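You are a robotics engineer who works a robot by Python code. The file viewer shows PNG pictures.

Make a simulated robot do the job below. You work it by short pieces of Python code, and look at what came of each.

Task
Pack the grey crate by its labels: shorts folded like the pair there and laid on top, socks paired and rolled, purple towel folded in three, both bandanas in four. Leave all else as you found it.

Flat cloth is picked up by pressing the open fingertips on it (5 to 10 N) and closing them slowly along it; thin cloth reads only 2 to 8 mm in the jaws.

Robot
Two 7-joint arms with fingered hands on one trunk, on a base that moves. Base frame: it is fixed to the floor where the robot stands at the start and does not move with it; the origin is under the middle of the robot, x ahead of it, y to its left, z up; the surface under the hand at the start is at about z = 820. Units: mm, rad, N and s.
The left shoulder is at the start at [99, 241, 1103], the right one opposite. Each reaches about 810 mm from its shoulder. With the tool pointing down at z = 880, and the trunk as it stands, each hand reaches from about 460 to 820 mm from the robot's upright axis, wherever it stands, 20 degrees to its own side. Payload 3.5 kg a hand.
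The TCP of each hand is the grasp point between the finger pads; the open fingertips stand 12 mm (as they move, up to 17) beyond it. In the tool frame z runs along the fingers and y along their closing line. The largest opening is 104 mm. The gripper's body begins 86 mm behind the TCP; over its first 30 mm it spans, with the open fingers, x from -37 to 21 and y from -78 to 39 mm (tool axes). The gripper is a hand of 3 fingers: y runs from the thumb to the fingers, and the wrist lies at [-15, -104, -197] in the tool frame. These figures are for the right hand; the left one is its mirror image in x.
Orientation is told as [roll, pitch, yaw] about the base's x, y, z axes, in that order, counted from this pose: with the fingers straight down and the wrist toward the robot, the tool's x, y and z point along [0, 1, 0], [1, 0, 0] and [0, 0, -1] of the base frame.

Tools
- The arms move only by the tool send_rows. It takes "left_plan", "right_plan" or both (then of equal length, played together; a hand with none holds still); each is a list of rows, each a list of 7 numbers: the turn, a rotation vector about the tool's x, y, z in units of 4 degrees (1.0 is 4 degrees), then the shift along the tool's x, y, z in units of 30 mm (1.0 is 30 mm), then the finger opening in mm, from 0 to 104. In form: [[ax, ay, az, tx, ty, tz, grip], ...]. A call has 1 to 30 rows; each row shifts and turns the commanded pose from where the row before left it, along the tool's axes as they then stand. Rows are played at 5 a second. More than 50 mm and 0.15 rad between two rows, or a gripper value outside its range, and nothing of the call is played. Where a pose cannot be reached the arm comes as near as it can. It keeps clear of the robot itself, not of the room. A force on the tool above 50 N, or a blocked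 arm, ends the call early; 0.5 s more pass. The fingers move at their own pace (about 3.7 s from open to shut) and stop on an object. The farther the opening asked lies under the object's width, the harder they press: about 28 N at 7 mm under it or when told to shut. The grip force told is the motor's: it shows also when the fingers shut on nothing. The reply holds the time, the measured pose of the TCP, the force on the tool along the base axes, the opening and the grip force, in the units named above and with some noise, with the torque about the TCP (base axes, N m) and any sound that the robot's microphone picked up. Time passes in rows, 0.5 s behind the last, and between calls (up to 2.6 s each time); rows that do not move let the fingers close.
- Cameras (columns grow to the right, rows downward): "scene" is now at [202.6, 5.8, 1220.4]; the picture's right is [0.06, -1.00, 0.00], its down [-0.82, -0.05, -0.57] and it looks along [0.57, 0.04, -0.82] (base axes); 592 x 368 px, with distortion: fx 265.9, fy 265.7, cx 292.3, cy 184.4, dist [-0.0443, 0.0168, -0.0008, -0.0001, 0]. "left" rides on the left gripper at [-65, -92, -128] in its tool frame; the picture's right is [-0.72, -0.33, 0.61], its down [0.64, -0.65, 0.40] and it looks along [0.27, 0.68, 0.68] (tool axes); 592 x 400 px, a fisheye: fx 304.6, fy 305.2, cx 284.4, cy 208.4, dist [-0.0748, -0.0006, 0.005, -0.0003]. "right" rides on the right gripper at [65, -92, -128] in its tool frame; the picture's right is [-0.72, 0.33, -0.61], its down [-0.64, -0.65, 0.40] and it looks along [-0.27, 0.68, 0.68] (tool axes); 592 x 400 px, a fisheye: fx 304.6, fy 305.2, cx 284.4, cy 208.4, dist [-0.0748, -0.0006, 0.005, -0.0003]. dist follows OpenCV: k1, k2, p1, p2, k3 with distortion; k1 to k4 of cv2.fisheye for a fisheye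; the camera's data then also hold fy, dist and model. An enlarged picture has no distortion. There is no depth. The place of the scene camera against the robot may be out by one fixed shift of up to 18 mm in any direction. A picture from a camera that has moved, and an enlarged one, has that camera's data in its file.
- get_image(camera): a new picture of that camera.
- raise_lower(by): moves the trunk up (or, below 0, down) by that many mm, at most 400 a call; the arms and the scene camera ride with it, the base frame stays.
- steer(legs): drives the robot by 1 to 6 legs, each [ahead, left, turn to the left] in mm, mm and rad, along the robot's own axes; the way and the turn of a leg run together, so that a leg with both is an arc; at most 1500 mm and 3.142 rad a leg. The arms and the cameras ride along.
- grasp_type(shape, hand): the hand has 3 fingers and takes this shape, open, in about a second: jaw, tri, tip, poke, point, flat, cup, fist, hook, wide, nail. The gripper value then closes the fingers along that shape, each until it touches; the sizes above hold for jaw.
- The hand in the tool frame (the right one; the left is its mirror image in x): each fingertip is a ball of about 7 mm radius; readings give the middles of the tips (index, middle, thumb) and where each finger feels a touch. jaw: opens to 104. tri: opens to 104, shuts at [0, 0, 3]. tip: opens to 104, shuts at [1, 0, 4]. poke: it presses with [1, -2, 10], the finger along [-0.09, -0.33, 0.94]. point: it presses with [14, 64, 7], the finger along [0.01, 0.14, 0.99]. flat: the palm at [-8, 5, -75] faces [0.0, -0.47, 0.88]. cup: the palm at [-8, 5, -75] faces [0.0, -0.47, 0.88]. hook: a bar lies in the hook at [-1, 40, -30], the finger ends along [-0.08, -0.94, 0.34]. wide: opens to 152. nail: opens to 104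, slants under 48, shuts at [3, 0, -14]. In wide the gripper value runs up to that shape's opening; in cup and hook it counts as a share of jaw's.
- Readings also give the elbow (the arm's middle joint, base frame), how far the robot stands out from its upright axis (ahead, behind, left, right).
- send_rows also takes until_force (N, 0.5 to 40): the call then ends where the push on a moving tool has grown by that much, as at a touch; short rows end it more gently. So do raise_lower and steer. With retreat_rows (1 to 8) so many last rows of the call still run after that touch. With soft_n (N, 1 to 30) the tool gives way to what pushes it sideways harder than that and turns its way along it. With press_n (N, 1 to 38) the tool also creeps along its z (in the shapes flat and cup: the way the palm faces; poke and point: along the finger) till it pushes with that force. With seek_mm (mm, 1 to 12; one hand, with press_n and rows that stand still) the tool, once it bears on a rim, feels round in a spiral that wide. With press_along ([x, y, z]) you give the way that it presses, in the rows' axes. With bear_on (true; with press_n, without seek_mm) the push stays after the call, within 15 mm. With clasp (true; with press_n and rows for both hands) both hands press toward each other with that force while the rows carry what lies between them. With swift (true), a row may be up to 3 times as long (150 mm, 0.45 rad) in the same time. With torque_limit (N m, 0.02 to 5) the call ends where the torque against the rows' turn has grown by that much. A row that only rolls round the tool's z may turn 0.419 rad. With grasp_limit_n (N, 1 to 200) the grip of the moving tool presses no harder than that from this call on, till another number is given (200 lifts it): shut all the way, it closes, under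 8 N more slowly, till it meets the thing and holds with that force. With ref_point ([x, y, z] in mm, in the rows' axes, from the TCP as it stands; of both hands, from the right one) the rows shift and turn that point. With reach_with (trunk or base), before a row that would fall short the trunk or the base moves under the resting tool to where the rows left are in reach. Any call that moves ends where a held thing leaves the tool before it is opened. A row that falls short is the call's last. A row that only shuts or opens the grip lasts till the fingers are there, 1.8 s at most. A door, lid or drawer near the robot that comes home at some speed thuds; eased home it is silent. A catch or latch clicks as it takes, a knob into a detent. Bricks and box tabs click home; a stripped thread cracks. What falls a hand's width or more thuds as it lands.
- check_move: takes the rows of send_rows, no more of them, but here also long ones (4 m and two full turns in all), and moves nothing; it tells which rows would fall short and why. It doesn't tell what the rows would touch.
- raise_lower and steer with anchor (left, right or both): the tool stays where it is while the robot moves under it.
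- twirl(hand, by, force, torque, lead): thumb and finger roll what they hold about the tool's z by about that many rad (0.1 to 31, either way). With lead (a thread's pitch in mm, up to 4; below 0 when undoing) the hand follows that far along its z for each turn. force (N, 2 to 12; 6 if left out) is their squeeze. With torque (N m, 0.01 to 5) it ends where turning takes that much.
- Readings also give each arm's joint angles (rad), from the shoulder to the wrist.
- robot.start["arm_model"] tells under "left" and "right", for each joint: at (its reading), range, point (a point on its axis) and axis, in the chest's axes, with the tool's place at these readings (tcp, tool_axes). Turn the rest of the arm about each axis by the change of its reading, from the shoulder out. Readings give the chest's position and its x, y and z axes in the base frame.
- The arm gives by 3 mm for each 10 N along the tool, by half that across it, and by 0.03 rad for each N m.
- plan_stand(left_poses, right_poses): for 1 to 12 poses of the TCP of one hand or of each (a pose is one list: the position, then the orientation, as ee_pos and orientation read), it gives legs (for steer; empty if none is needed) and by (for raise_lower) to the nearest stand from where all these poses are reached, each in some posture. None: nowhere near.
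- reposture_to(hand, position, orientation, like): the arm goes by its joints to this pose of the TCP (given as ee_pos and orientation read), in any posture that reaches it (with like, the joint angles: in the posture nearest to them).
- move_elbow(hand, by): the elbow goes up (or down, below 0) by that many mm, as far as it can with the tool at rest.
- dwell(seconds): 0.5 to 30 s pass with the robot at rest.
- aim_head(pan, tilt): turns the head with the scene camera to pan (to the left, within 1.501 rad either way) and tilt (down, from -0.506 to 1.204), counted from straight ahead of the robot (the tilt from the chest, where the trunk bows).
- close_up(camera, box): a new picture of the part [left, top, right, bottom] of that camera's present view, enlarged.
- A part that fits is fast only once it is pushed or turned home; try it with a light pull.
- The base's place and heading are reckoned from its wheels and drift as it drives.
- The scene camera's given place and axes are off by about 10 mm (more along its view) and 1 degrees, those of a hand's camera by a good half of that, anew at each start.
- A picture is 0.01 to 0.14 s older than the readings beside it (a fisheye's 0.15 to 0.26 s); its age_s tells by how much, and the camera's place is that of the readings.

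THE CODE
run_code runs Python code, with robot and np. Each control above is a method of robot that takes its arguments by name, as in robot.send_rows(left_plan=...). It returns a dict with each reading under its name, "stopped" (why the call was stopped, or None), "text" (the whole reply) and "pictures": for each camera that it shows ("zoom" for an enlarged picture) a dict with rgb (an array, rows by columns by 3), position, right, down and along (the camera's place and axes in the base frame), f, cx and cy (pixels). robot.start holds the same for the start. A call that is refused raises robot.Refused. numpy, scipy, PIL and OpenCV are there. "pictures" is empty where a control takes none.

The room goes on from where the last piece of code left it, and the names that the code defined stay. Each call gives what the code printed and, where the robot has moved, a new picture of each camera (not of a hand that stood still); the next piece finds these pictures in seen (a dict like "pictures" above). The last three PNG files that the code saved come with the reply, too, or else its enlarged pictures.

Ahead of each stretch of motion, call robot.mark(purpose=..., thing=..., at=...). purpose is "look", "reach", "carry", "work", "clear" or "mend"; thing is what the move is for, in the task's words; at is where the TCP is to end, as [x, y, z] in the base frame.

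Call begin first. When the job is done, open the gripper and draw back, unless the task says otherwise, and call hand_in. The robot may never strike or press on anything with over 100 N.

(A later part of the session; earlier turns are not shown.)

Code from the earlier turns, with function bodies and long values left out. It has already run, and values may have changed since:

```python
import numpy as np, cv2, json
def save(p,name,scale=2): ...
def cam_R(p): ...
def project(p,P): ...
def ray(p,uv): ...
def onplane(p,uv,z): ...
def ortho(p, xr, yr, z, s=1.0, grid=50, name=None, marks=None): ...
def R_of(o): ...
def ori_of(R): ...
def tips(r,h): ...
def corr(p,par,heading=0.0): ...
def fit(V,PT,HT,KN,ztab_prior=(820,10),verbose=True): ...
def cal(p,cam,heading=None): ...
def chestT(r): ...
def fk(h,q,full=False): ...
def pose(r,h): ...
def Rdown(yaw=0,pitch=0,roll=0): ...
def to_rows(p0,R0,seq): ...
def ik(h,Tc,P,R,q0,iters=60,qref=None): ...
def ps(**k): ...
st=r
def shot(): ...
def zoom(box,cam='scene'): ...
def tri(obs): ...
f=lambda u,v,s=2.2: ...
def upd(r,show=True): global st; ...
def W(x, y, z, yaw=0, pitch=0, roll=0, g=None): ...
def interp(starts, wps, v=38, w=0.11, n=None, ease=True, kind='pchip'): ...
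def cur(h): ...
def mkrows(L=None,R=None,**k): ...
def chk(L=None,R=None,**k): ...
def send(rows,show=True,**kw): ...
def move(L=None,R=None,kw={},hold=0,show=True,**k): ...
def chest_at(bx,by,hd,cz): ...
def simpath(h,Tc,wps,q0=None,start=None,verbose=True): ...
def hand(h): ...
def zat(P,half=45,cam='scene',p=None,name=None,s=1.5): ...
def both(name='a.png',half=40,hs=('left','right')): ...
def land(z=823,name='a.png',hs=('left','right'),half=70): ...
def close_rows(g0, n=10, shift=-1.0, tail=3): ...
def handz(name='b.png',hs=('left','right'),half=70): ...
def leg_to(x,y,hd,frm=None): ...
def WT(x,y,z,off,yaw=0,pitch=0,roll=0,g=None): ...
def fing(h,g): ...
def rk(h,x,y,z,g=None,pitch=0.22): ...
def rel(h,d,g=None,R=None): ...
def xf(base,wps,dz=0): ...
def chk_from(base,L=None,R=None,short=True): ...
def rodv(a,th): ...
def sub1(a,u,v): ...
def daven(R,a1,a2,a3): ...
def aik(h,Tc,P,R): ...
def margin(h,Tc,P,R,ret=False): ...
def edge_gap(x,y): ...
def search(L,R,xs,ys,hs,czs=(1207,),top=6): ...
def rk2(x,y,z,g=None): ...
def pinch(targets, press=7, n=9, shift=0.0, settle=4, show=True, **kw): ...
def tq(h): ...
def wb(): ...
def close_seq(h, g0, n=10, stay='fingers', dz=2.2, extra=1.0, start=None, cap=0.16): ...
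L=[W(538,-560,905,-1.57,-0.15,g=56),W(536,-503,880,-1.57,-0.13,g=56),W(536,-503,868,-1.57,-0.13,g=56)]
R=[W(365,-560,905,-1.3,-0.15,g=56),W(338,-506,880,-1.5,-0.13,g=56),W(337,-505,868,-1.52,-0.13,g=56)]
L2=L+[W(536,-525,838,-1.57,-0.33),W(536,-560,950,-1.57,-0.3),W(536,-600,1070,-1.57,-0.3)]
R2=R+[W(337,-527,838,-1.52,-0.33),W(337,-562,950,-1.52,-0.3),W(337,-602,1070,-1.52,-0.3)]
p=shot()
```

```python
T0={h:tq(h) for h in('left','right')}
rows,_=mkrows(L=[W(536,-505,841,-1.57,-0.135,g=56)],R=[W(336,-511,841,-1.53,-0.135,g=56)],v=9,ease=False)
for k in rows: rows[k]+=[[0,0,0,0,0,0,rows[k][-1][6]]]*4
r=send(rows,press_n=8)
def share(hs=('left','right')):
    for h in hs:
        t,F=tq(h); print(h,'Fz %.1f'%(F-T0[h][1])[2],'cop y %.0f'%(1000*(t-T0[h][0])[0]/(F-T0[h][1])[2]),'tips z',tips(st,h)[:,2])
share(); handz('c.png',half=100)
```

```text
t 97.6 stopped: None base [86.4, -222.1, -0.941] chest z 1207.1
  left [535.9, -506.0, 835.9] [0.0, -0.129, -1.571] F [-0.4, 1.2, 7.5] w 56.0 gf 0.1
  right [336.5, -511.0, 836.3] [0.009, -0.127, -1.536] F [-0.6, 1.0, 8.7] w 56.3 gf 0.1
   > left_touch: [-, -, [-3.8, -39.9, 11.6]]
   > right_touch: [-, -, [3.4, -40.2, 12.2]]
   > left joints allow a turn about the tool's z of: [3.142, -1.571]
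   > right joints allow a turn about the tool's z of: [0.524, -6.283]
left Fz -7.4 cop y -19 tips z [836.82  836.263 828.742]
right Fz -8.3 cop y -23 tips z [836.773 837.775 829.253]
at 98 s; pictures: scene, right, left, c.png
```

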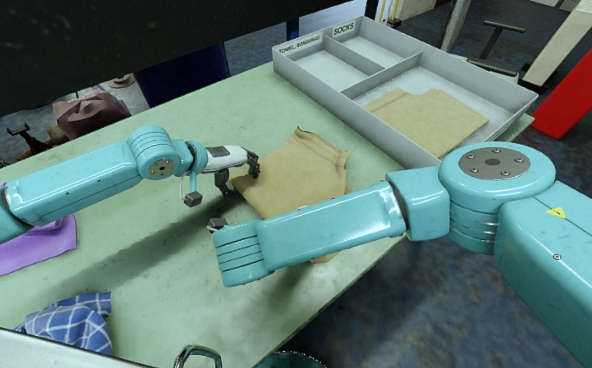

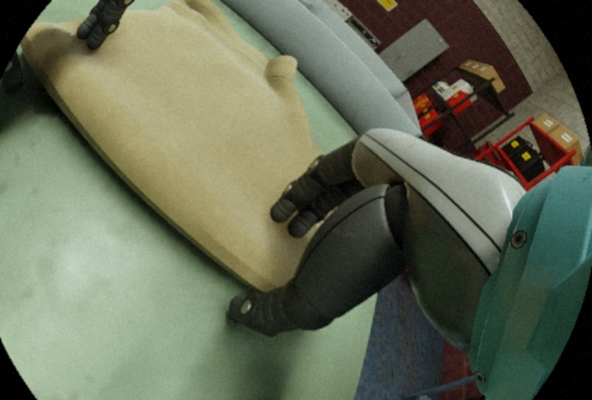

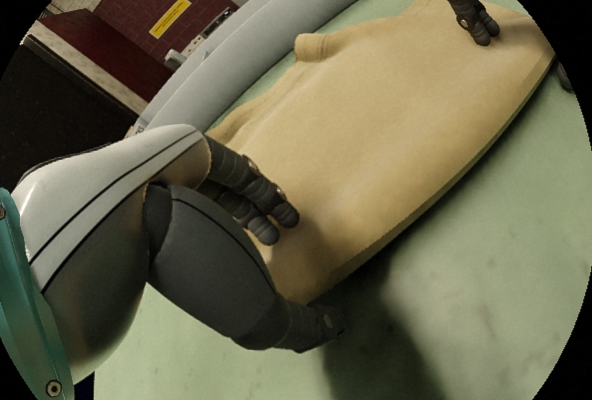

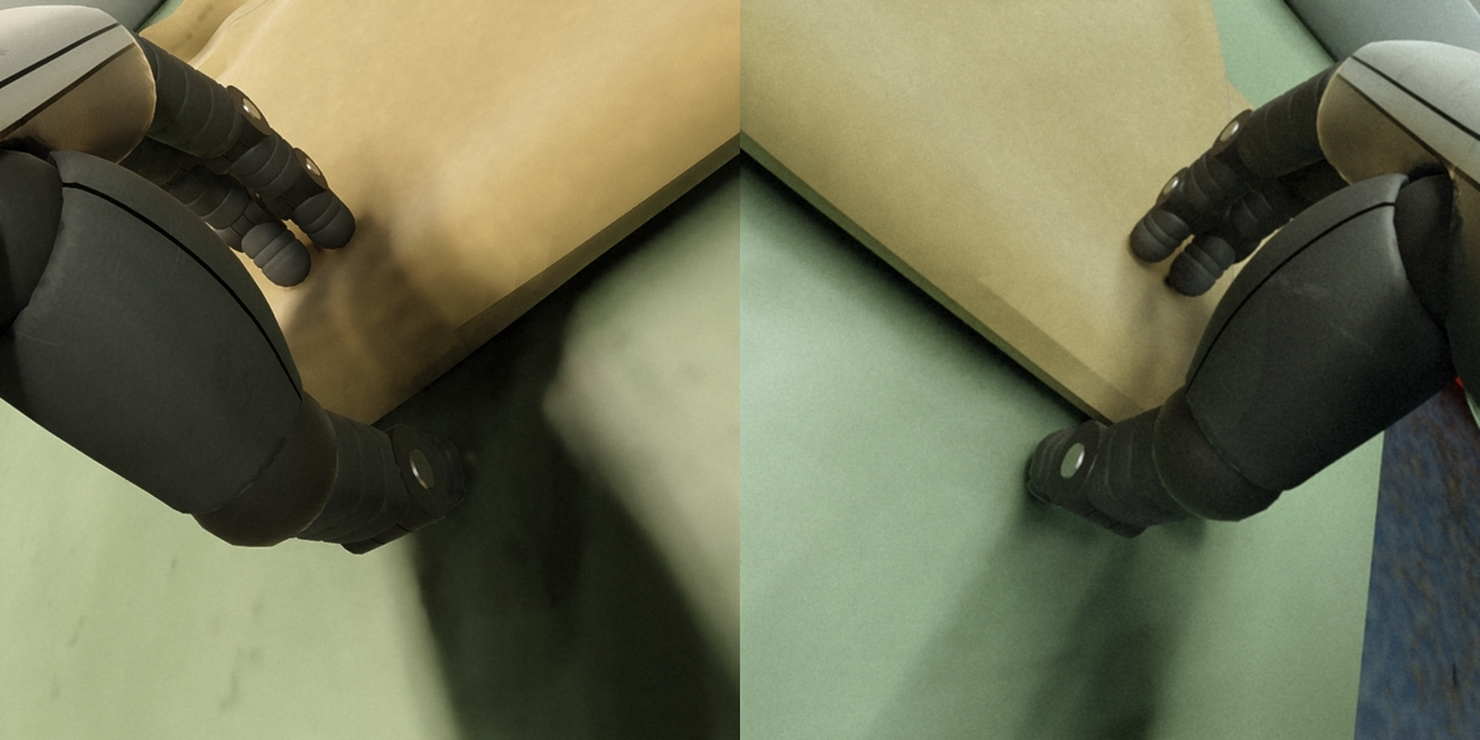

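```python
rows={h+'_plan':close_seq(h,56,n=11,dz=6.5,cap=0.3,extra=0.5) for h in('left','right')}
r=send(rows,press_n=7)
share(); handz('c.png',half=110)
```

```text
t 101.1 stopped: None base [86.4, -222.1, -0.941] chest z 1207.2
  left [534.4, -530.5, 833.9] [0.004, -0.309, -1.578] F [-1.7, 1.0, 6.7] w 10.5 gf 27.6
  right [337.2, -535.3, 834.7] [0.004, -0.309, -1.534] F [-0.3, 2.6, 6.8] w 11.5 gf 28.2
   > left joints allow a turn about the tool's z of: [3.316, -1.222]
   > right joints allow a turn about the tool's z of: [0.524, -2.269]
left Fz -6.5 cop y 29 tips z [834.78  834.689 830.238]
right Fz -6.8 cop y 46 tips z [835.28  836.983 831.852]
at 101 s; pictures: scene, right, left, c.png
```

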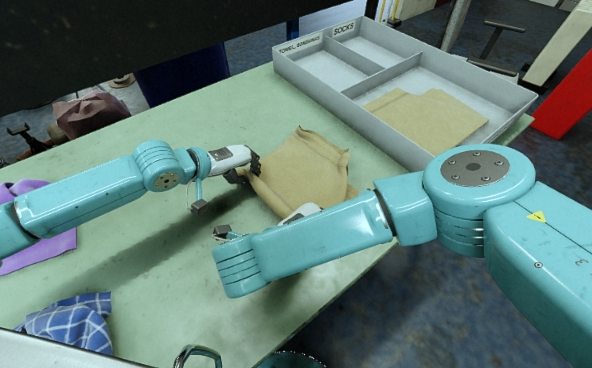

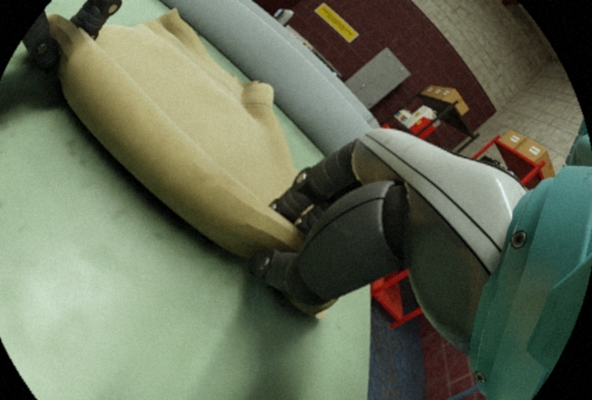

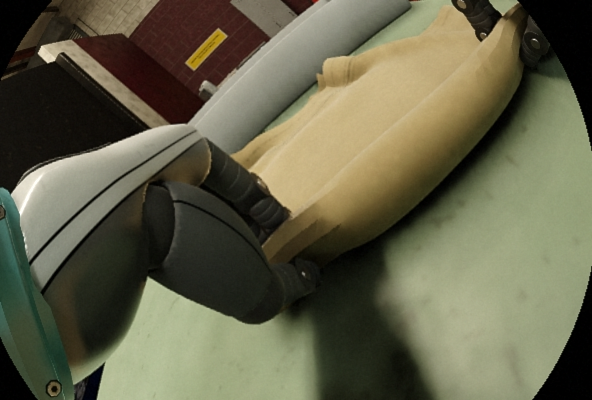

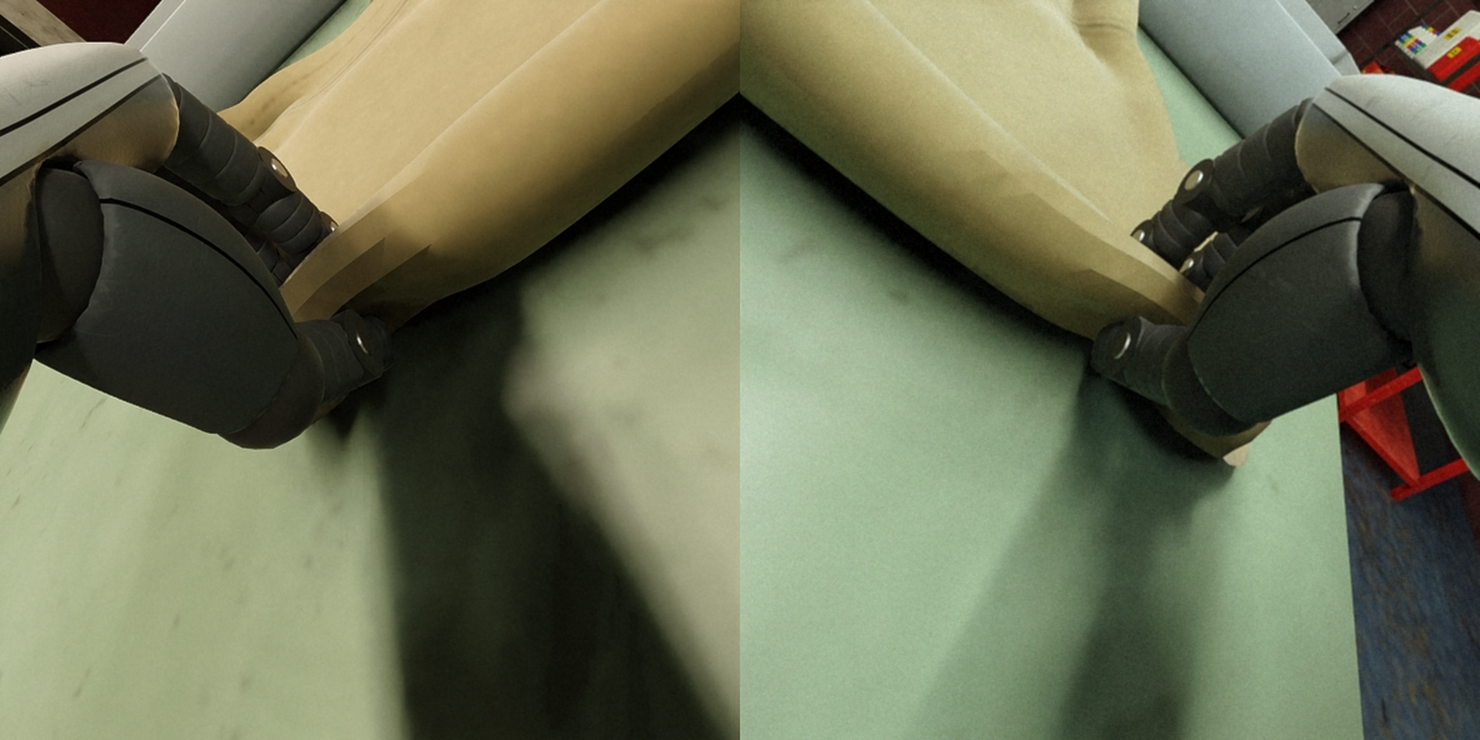

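```python
robot.mark(purpose="carry",thing="shorts",at=[305,-1140,860])
L=[W(534,-545,900,-1.575,-0.3),W(532,-590,1040,-1.575,-0.3)]
R=[W(338,-550,900,-1.535,-0.3),W(339,-594,1040,-1.535,-0.3)]
t=chk(L=L,R=R,v=25)
move(L=L,R=R,v=25)
upd(robot.raise_lower(by=150))
handz('c.png',half=140)
```

```text
10 rows: every row is in reach
t 103.8 stopped: None base [86.4, -222.1, -0.941] chest z 1205.3
  left [534.7, -591.0, 1034.7] [-0.009, -0.293, -1.566] F [0.1, -0.3, -1.5] w 4.5 gf 27.8
  right [339.4, -595.3, 1037.0] [-0.002, -0.297, -1.538] F [-1.0, 1.7, -1.8] w 10.8 gf 27.8
   > left joints allow a turn about the tool's z of: [3.142, -2.618]
   > right joints allow a turn about the tool's z of: [0.698, -5.061]
t 106.3 stopped: None base [86.4, -222.1, -0.941] chest z 1356.3
  left [535.2, -591.9, 1183.9] [-0.004, -0.297, -1.567] F [0.4, 0.1, -1.7] w 4.5 gf 28.0
  right [339.4, -596.0, 1185.7] [-0.004, -0.297, -1.538] F [-0.4, 0.7, -1.6] w 10.8 gf 28.1
at 107 s; pictures: scene, right, left, c.png
```

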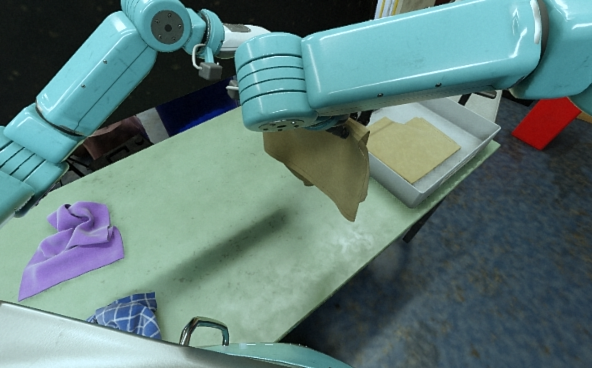

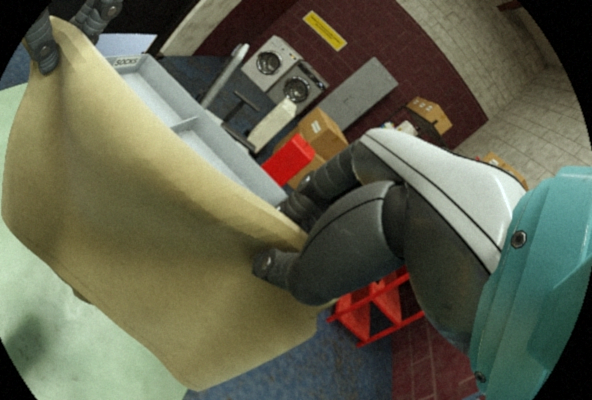

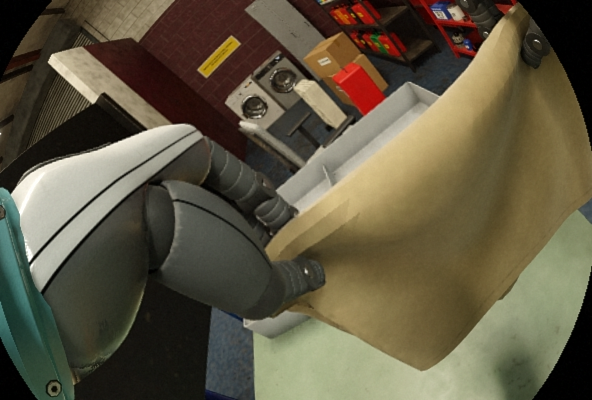

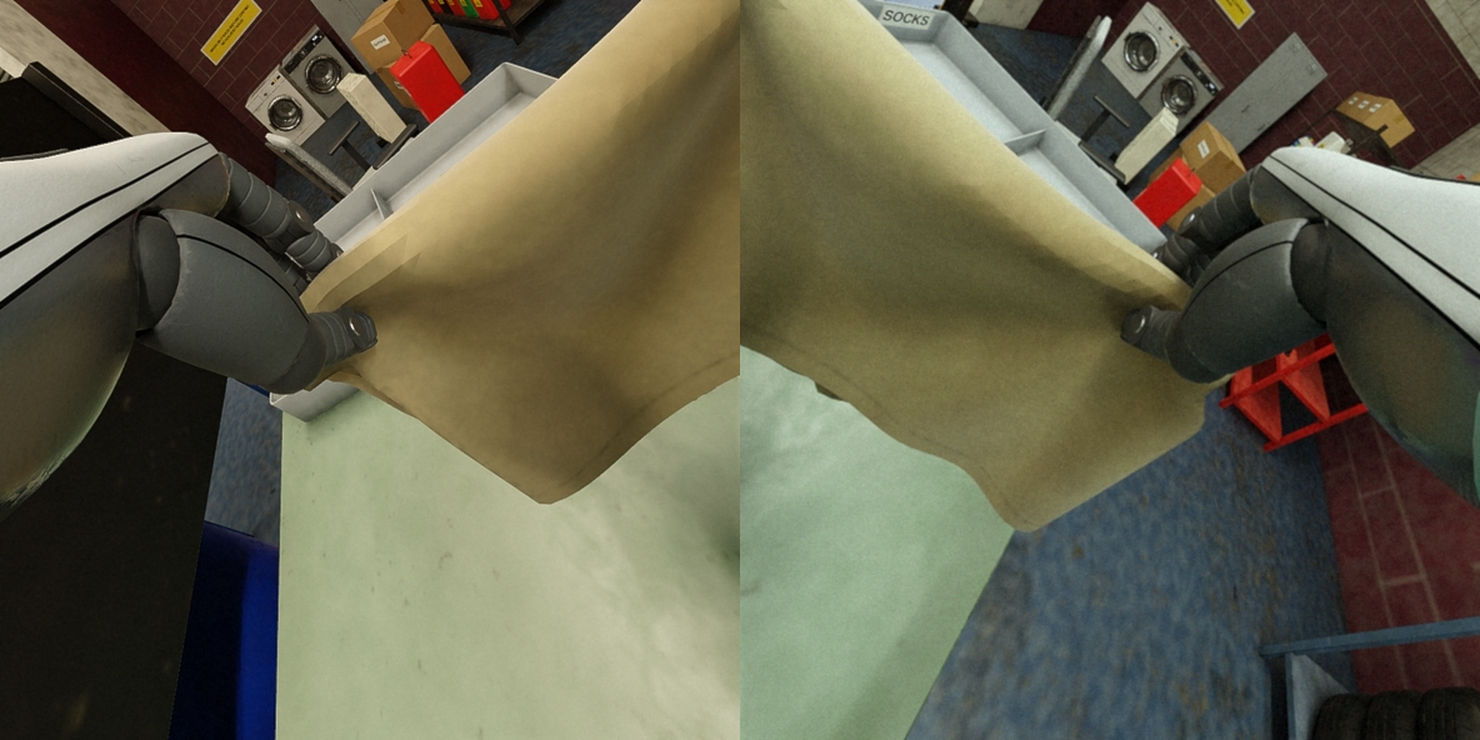

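```python
upd(robot.steer(legs=[leg_to(-70,-1010,-0.07)]))
upd(robot.aim_head(pan=0.0,tilt=1.02),False)
p=shot(); ortho(p,(150,700),(-1400,-750),835,1.8,name='a.png');
```

```text
t 114.2 stopped: None base [-68.2, -1011.3, -0.056] chest z 1356.4
  left [500.6, -906.7, 1184.6] [-0.002, -0.297, -0.686] F [0.3, -0.6, -1.2] w 4.5 gf 28.3
  right [379.9, -1060.2, 1186.7] [-0.002, -0.297, -0.656] F [-1.7, -0.1, -1.5] w 10.8 gf 28.1
   > cut short: leg 1
at 116 s; pictures: scene, right, left, a.png
```

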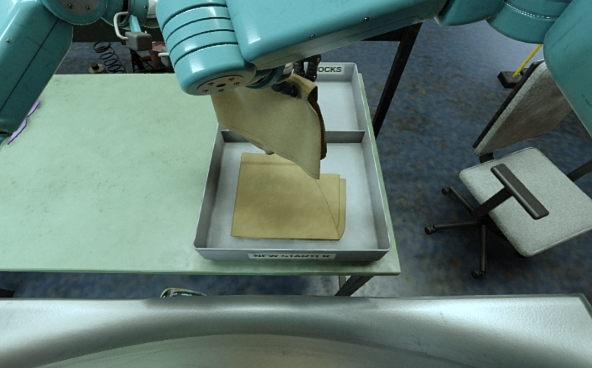

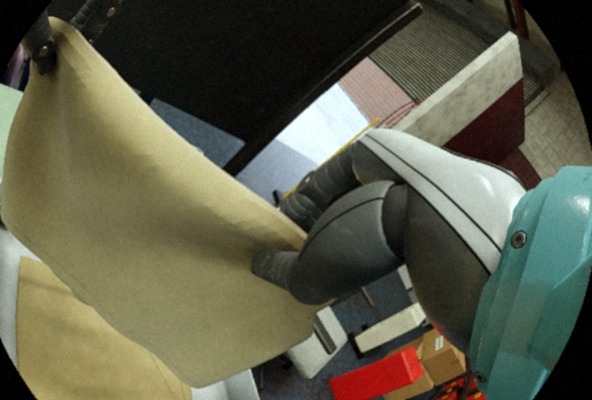

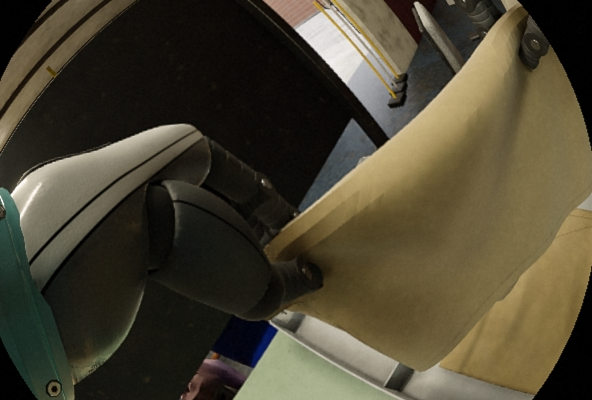

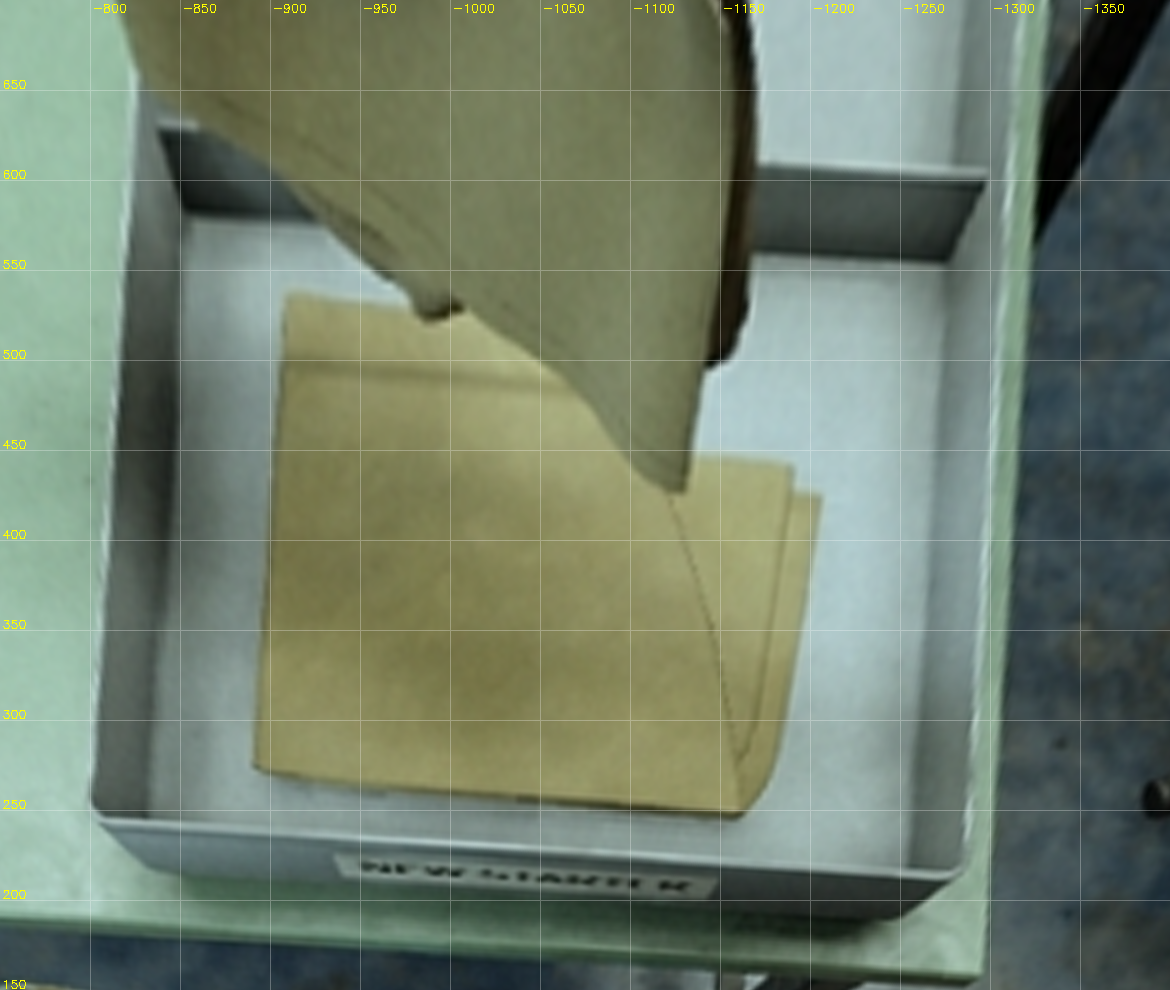

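```python
def pair(cx,cy,z,yaw,d,pitch=0,g=None,dyl=0,dyr=0):
    n=np.array([-np.sin(yaw),np.cos(yaw)])*d/2
    return W(cx+n[0],cy+n[1],z,yaw+dyl,pitch,g=g),W(cx-n[0],cy-n[1],z,yaw+dyr,pitch,g=g)
def pairs(lst): return [a for a,b in lst],[b for a,b in lst]
robot.mark(purpose="carry",thing="shorts",at=[296,-1122,858])
L,R=pairs([pair(480,-1012,1185,-0.42,195,-0.27,dyr=0.03),pair(520,-1036,1170,-0.16,195,-0.22,dyr=0.03),pair(535,-1041,1095,-0.07,195,-0.2,dyr=0.03)])
t=chk(L=L,R=R,v=22,w=0.07)
if 'every' in t:
    move(L=L,R=R,v=22,w=0.07,hold=3)
    z=zoom([170,40,420,280]); save(z,'a.png',1.6)
    a=ortho(hand('left'),(150,700),(-1350,-800),835,1.3,name='b.png'); b=ortho(hand('right'),(150,700),(-1350,-800),835,1.3,name='b.png'); save(np.hstack([a,b]),'b.png',1)
```

```text
13 rows: every row is in reach
t 119.3 stopped: None base [-68.2, -1011.4, -0.056] chest z 1357.3
  left [541.6, -943.8, 1095.0] [0.0, -0.202, -0.072] F [0.0, -0.4, -1.1] w 4.2 gf 28.2
  right [528.0, -1138.1, 1094.5] [-0.005, -0.203, -0.042] F [-1.3, 0.1, -1.4] w 6.6 gf 28.2
   > left joints allow a turn about the tool's z of: [1.745, -1.571]
   > right joints allow a turn about the tool's z of: [1.571, -0.698]
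at 120 s; pictures: scene, right, left, a.png, b.png
```

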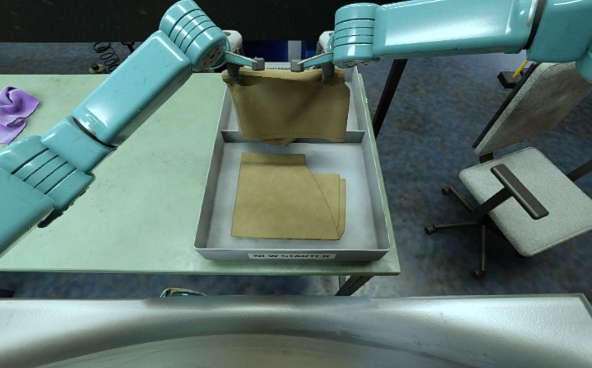

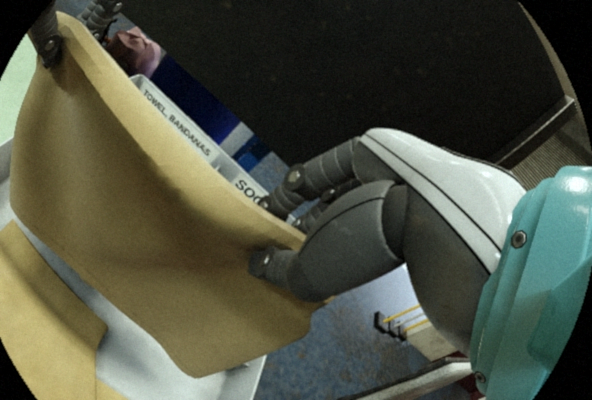

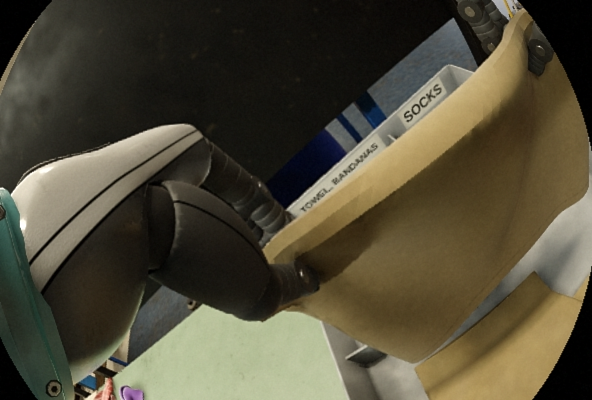

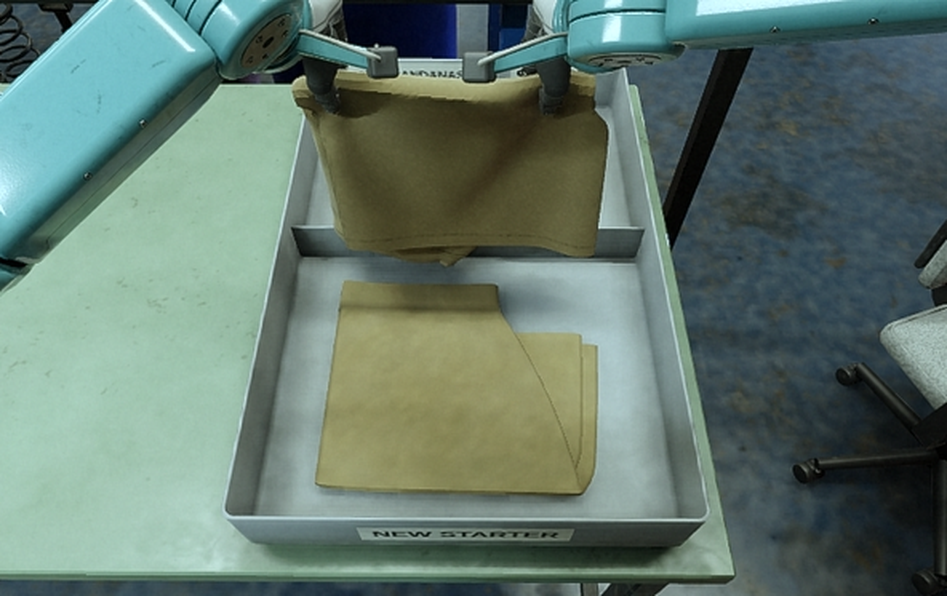

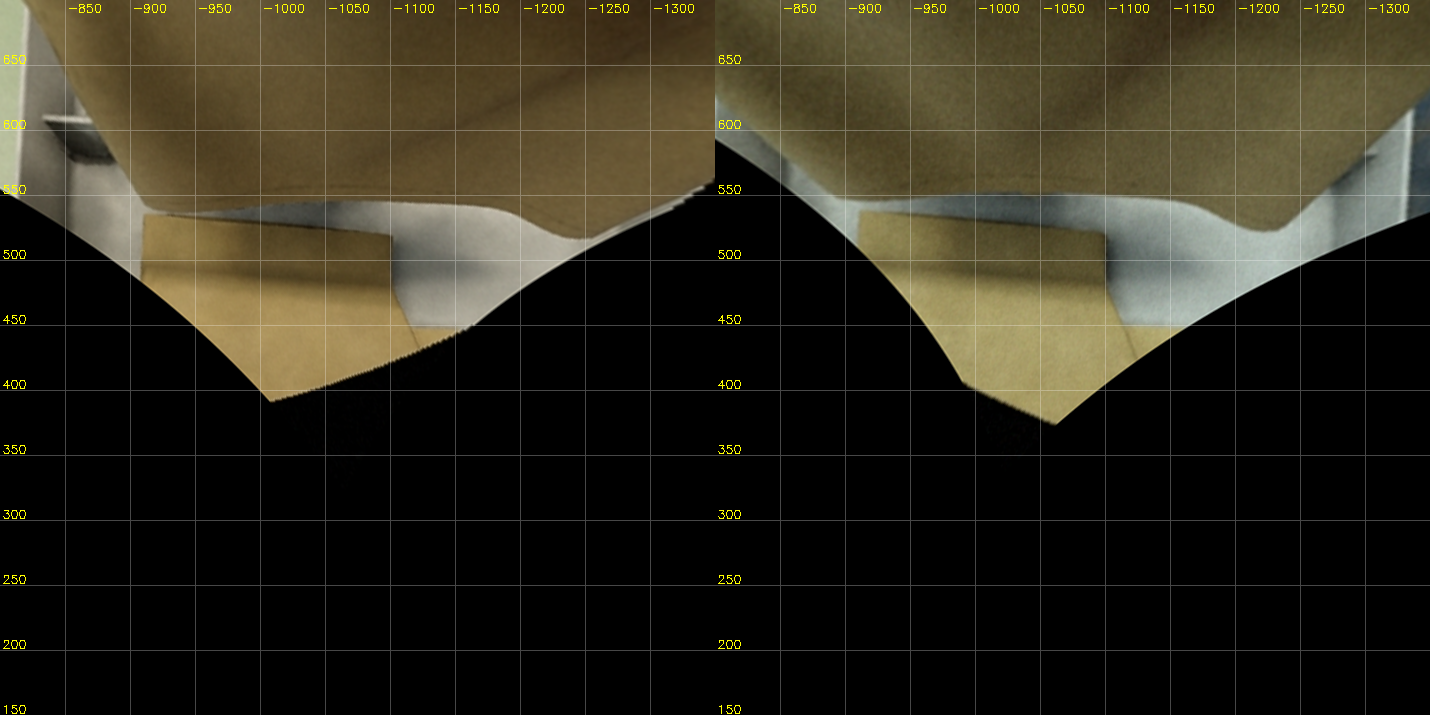

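```python
L,R=pairs([pair(540,-1041,1068,-0.07,195,-0.2,dyr=0.03),pair(500,-1038,1030,-0.07,195,-0.19,dyr=0.03),pair(400,-1031,942,-0.07,195,-0.16,dyr=0.03),pair(297,-1024,862,-0.07,195,-0.12,dyr=0.03)])
t=chk(L=L,R=R,v=20)
if 'every' in t:
    move(L=L,R=R,v=20,hold=2)
    z=zoom([170,90,420,290]); save(z,'a.png',2)
    ortho(z,(180,620),(-1300,-800),845,2,name='b.png')
```

```text
19 rows: every row is in reach
t 124.4 stopped: None base [-68.1, -1011.4, -0.056] chest z 1356.7
  left [303.9, -927.0, 863.9] [-0.002, -0.122, -0.07] F [2.2, -0.2, 1.3] w 3.8 gf 28.4
  right [289.9, -1121.3, 864.6] [0.002, -0.117, -0.037] F [1.1, 0.3, 0.8] w 6.6 gf 28.2
   > left joints allow a turn about the tool's z of: [1.396, -1.222]
   > right joints allow a turn about the tool's z of: [1.745, -6.109]
at 124 s; pictures: scene, right, left, a.png, b.png
```

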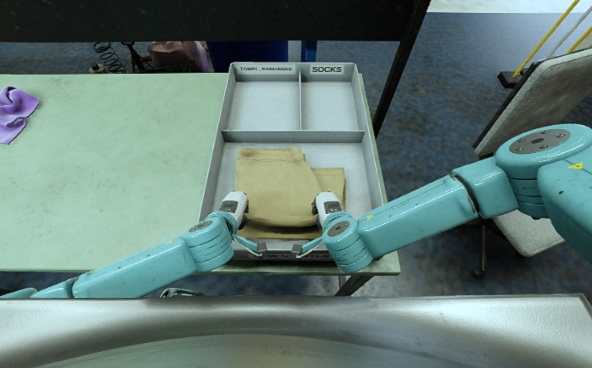

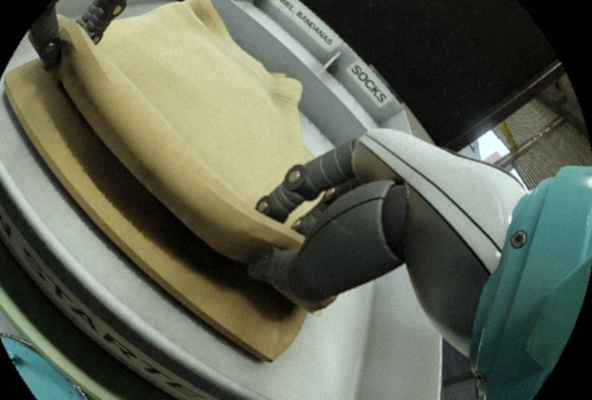

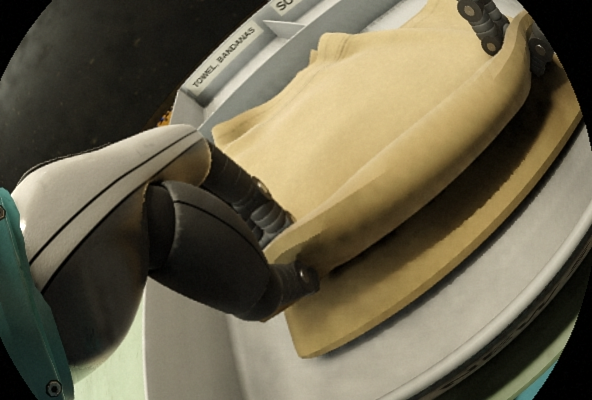

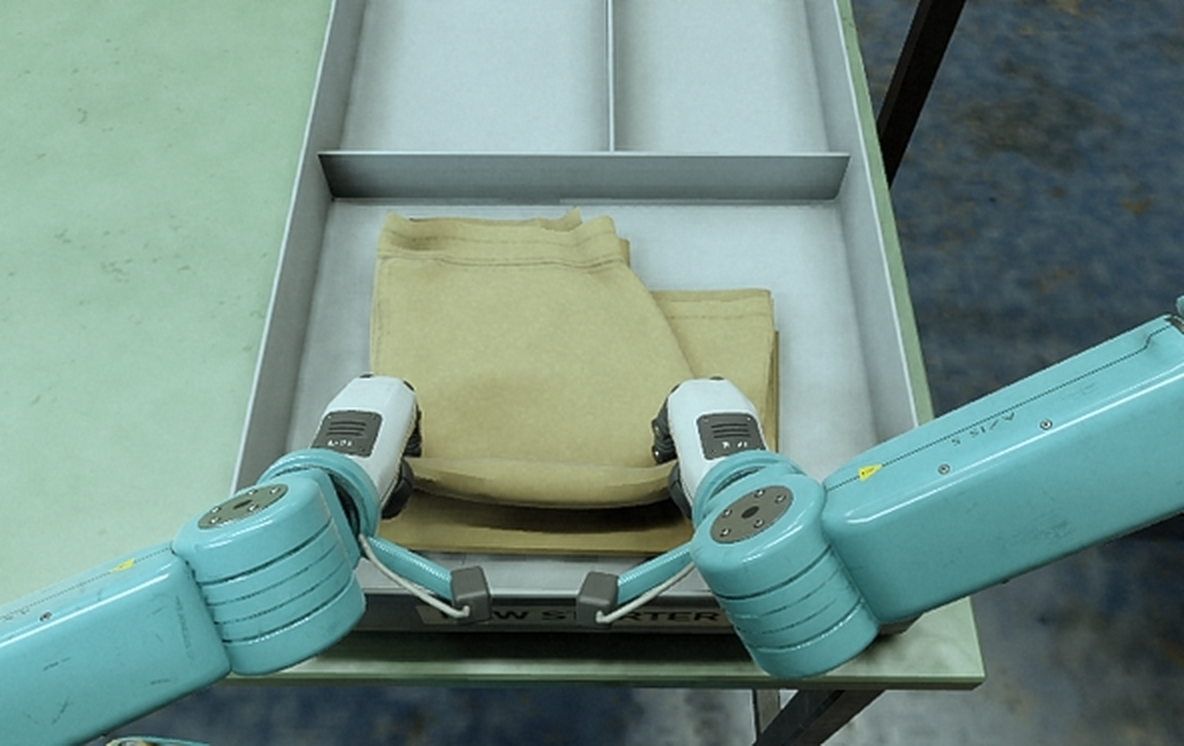

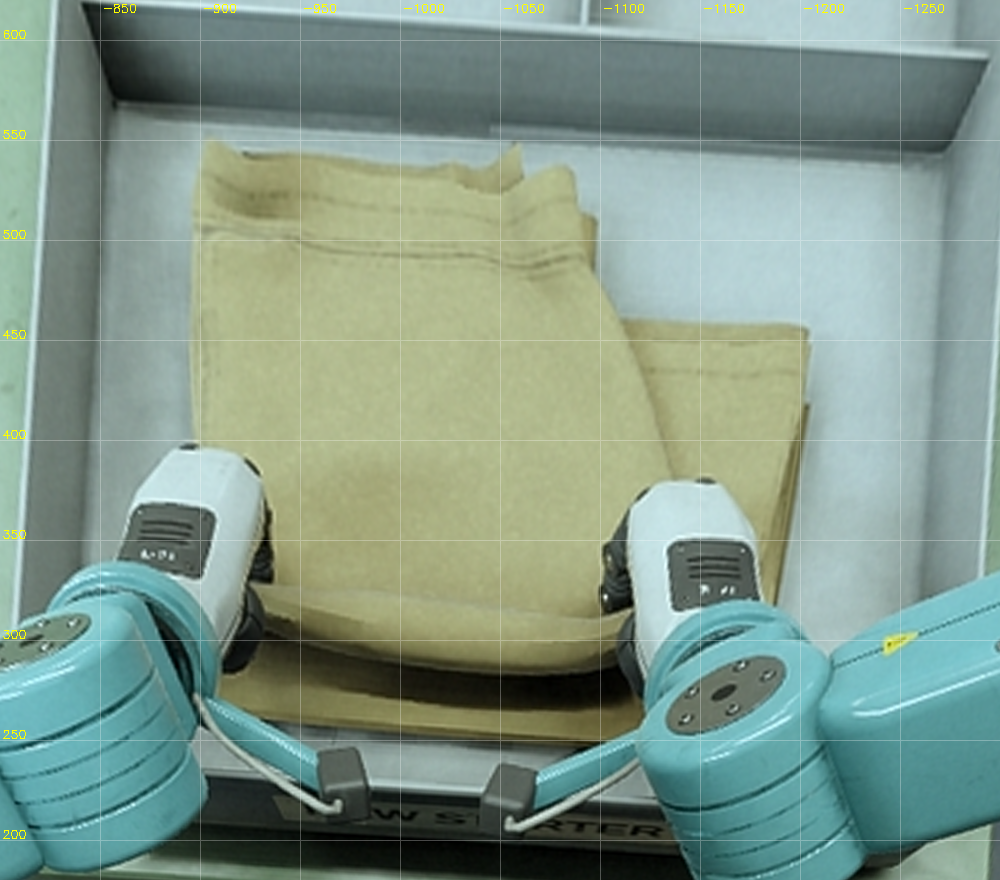

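```python
robot.mark(purpose="clear",thing="shorts",at=[330,-1170,1000])
L=[rel('left',[-6,0,1],g=0),rel('left',[-12,1,3],g=24),rel('left',[-14,1,12],g=30),rel('left',[-12,1,55],g=34),W(340,-860,985,-0.1,-0.1,g=44)]
R=[rel('right',[-6,0,1],g=0),rel('right',[-12,1,3],g=24),rel('right',[-14,1,12],g=30),rel('right',[-12,1,55],g=34),W(330,-1190,985,0.0,-0.1,g=44)]
for k,w in(('L',L),('R',R)): pass
rows1,_=mkrows(L=L[:3],R=R[:3],n=8,ease=False)
send(rows1,show=False)
move(L=L[3:],R=R[3:],v=25,hold=1)
z=zoom([190,110,400,280]); save(z,'a.png',2)
ortho(z,(180,620),(-1300,-800),845,2,name='b.png')
a=hand('left')['rgb']; b=hand('right')['rgb']
```

```text
t 128.3 stopped: None base [-68.2, -1011.4, -0.056] chest z 1356.4
  left [340.4, -860.9, 985.6] [0.002, -0.101, -0.098] F [-0.6, 0.1, -0.9] w 43.0 gf 0.0
  right [329.0, -1190.4, 985.4] [0.005, -0.106, -0.009] F [-1.2, 0.2, -0.5] w 42.3 gf 0.1
   > left joints allow a turn about the tool's z of: [4.363, -1.222]
   > right joints allow a turn about the tool's z of: [1.571, -1.047]
at 128 s; pictures: scene, right, left, a.png, b.png
```

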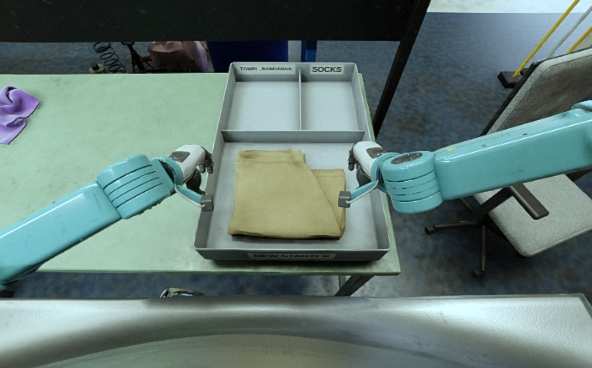

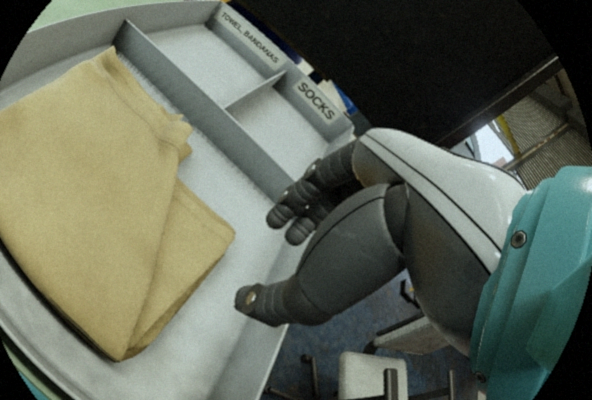

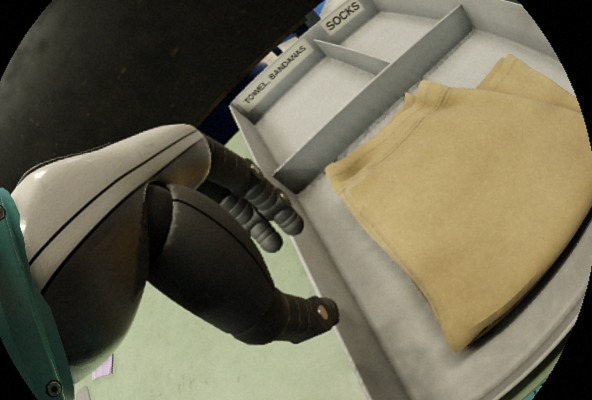

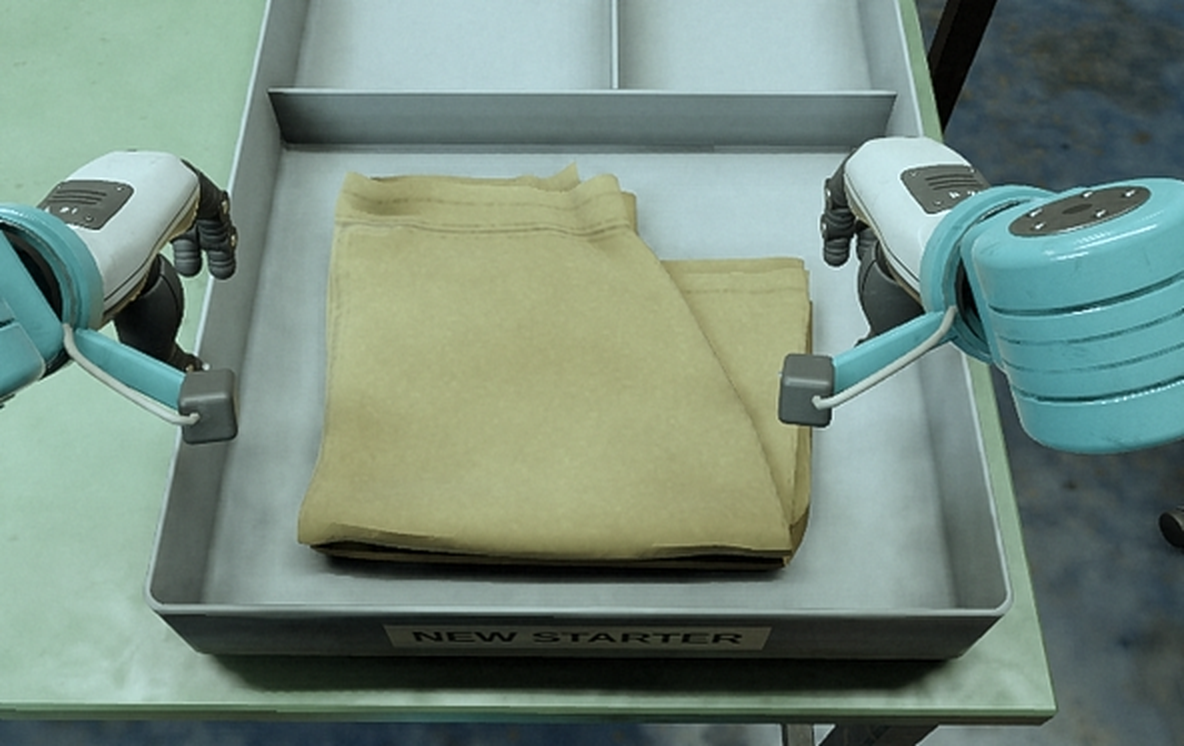

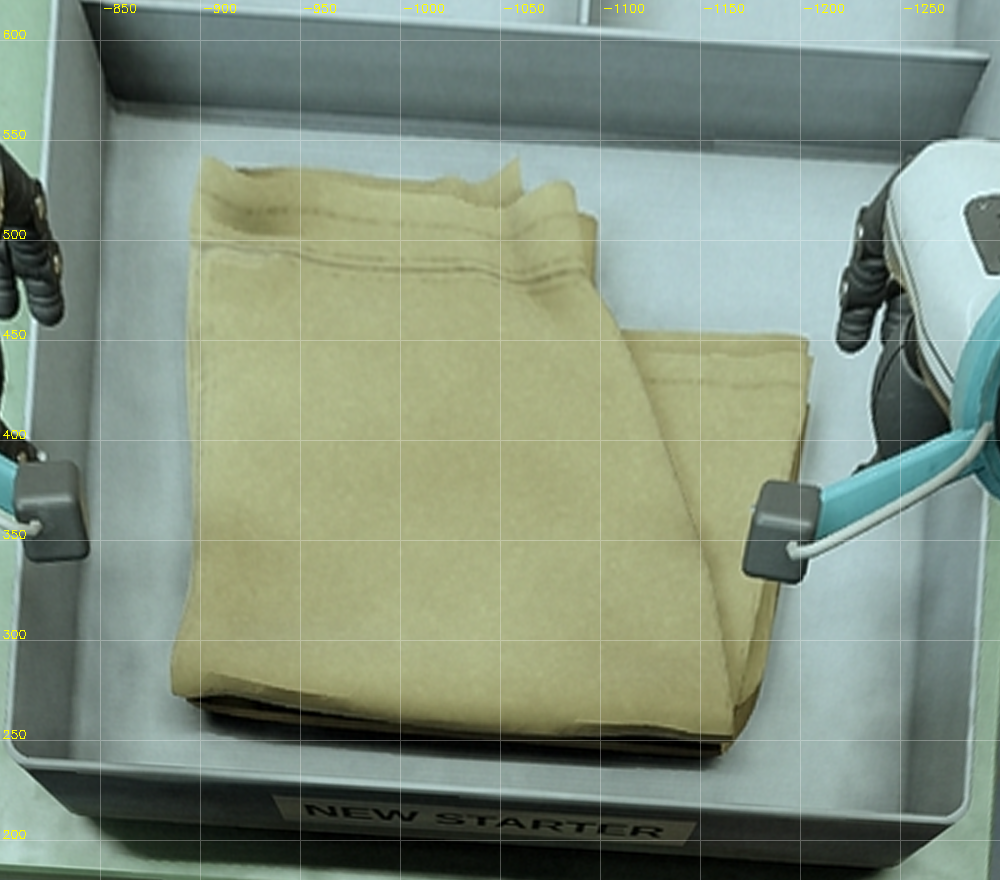

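```python
z=zoom([40,30,240,200],'right'); save(z,'a.png',1.6)
z=zoom([205,50,385,150]); ortho(z,(540,980),(-1350,-800),823,2,name='b.png'); ortho(z,(540,980),(-1350,-800),903,2,name='c.png')
```

```text
at 128 s; pictures: a.png, b.png, c.png
```

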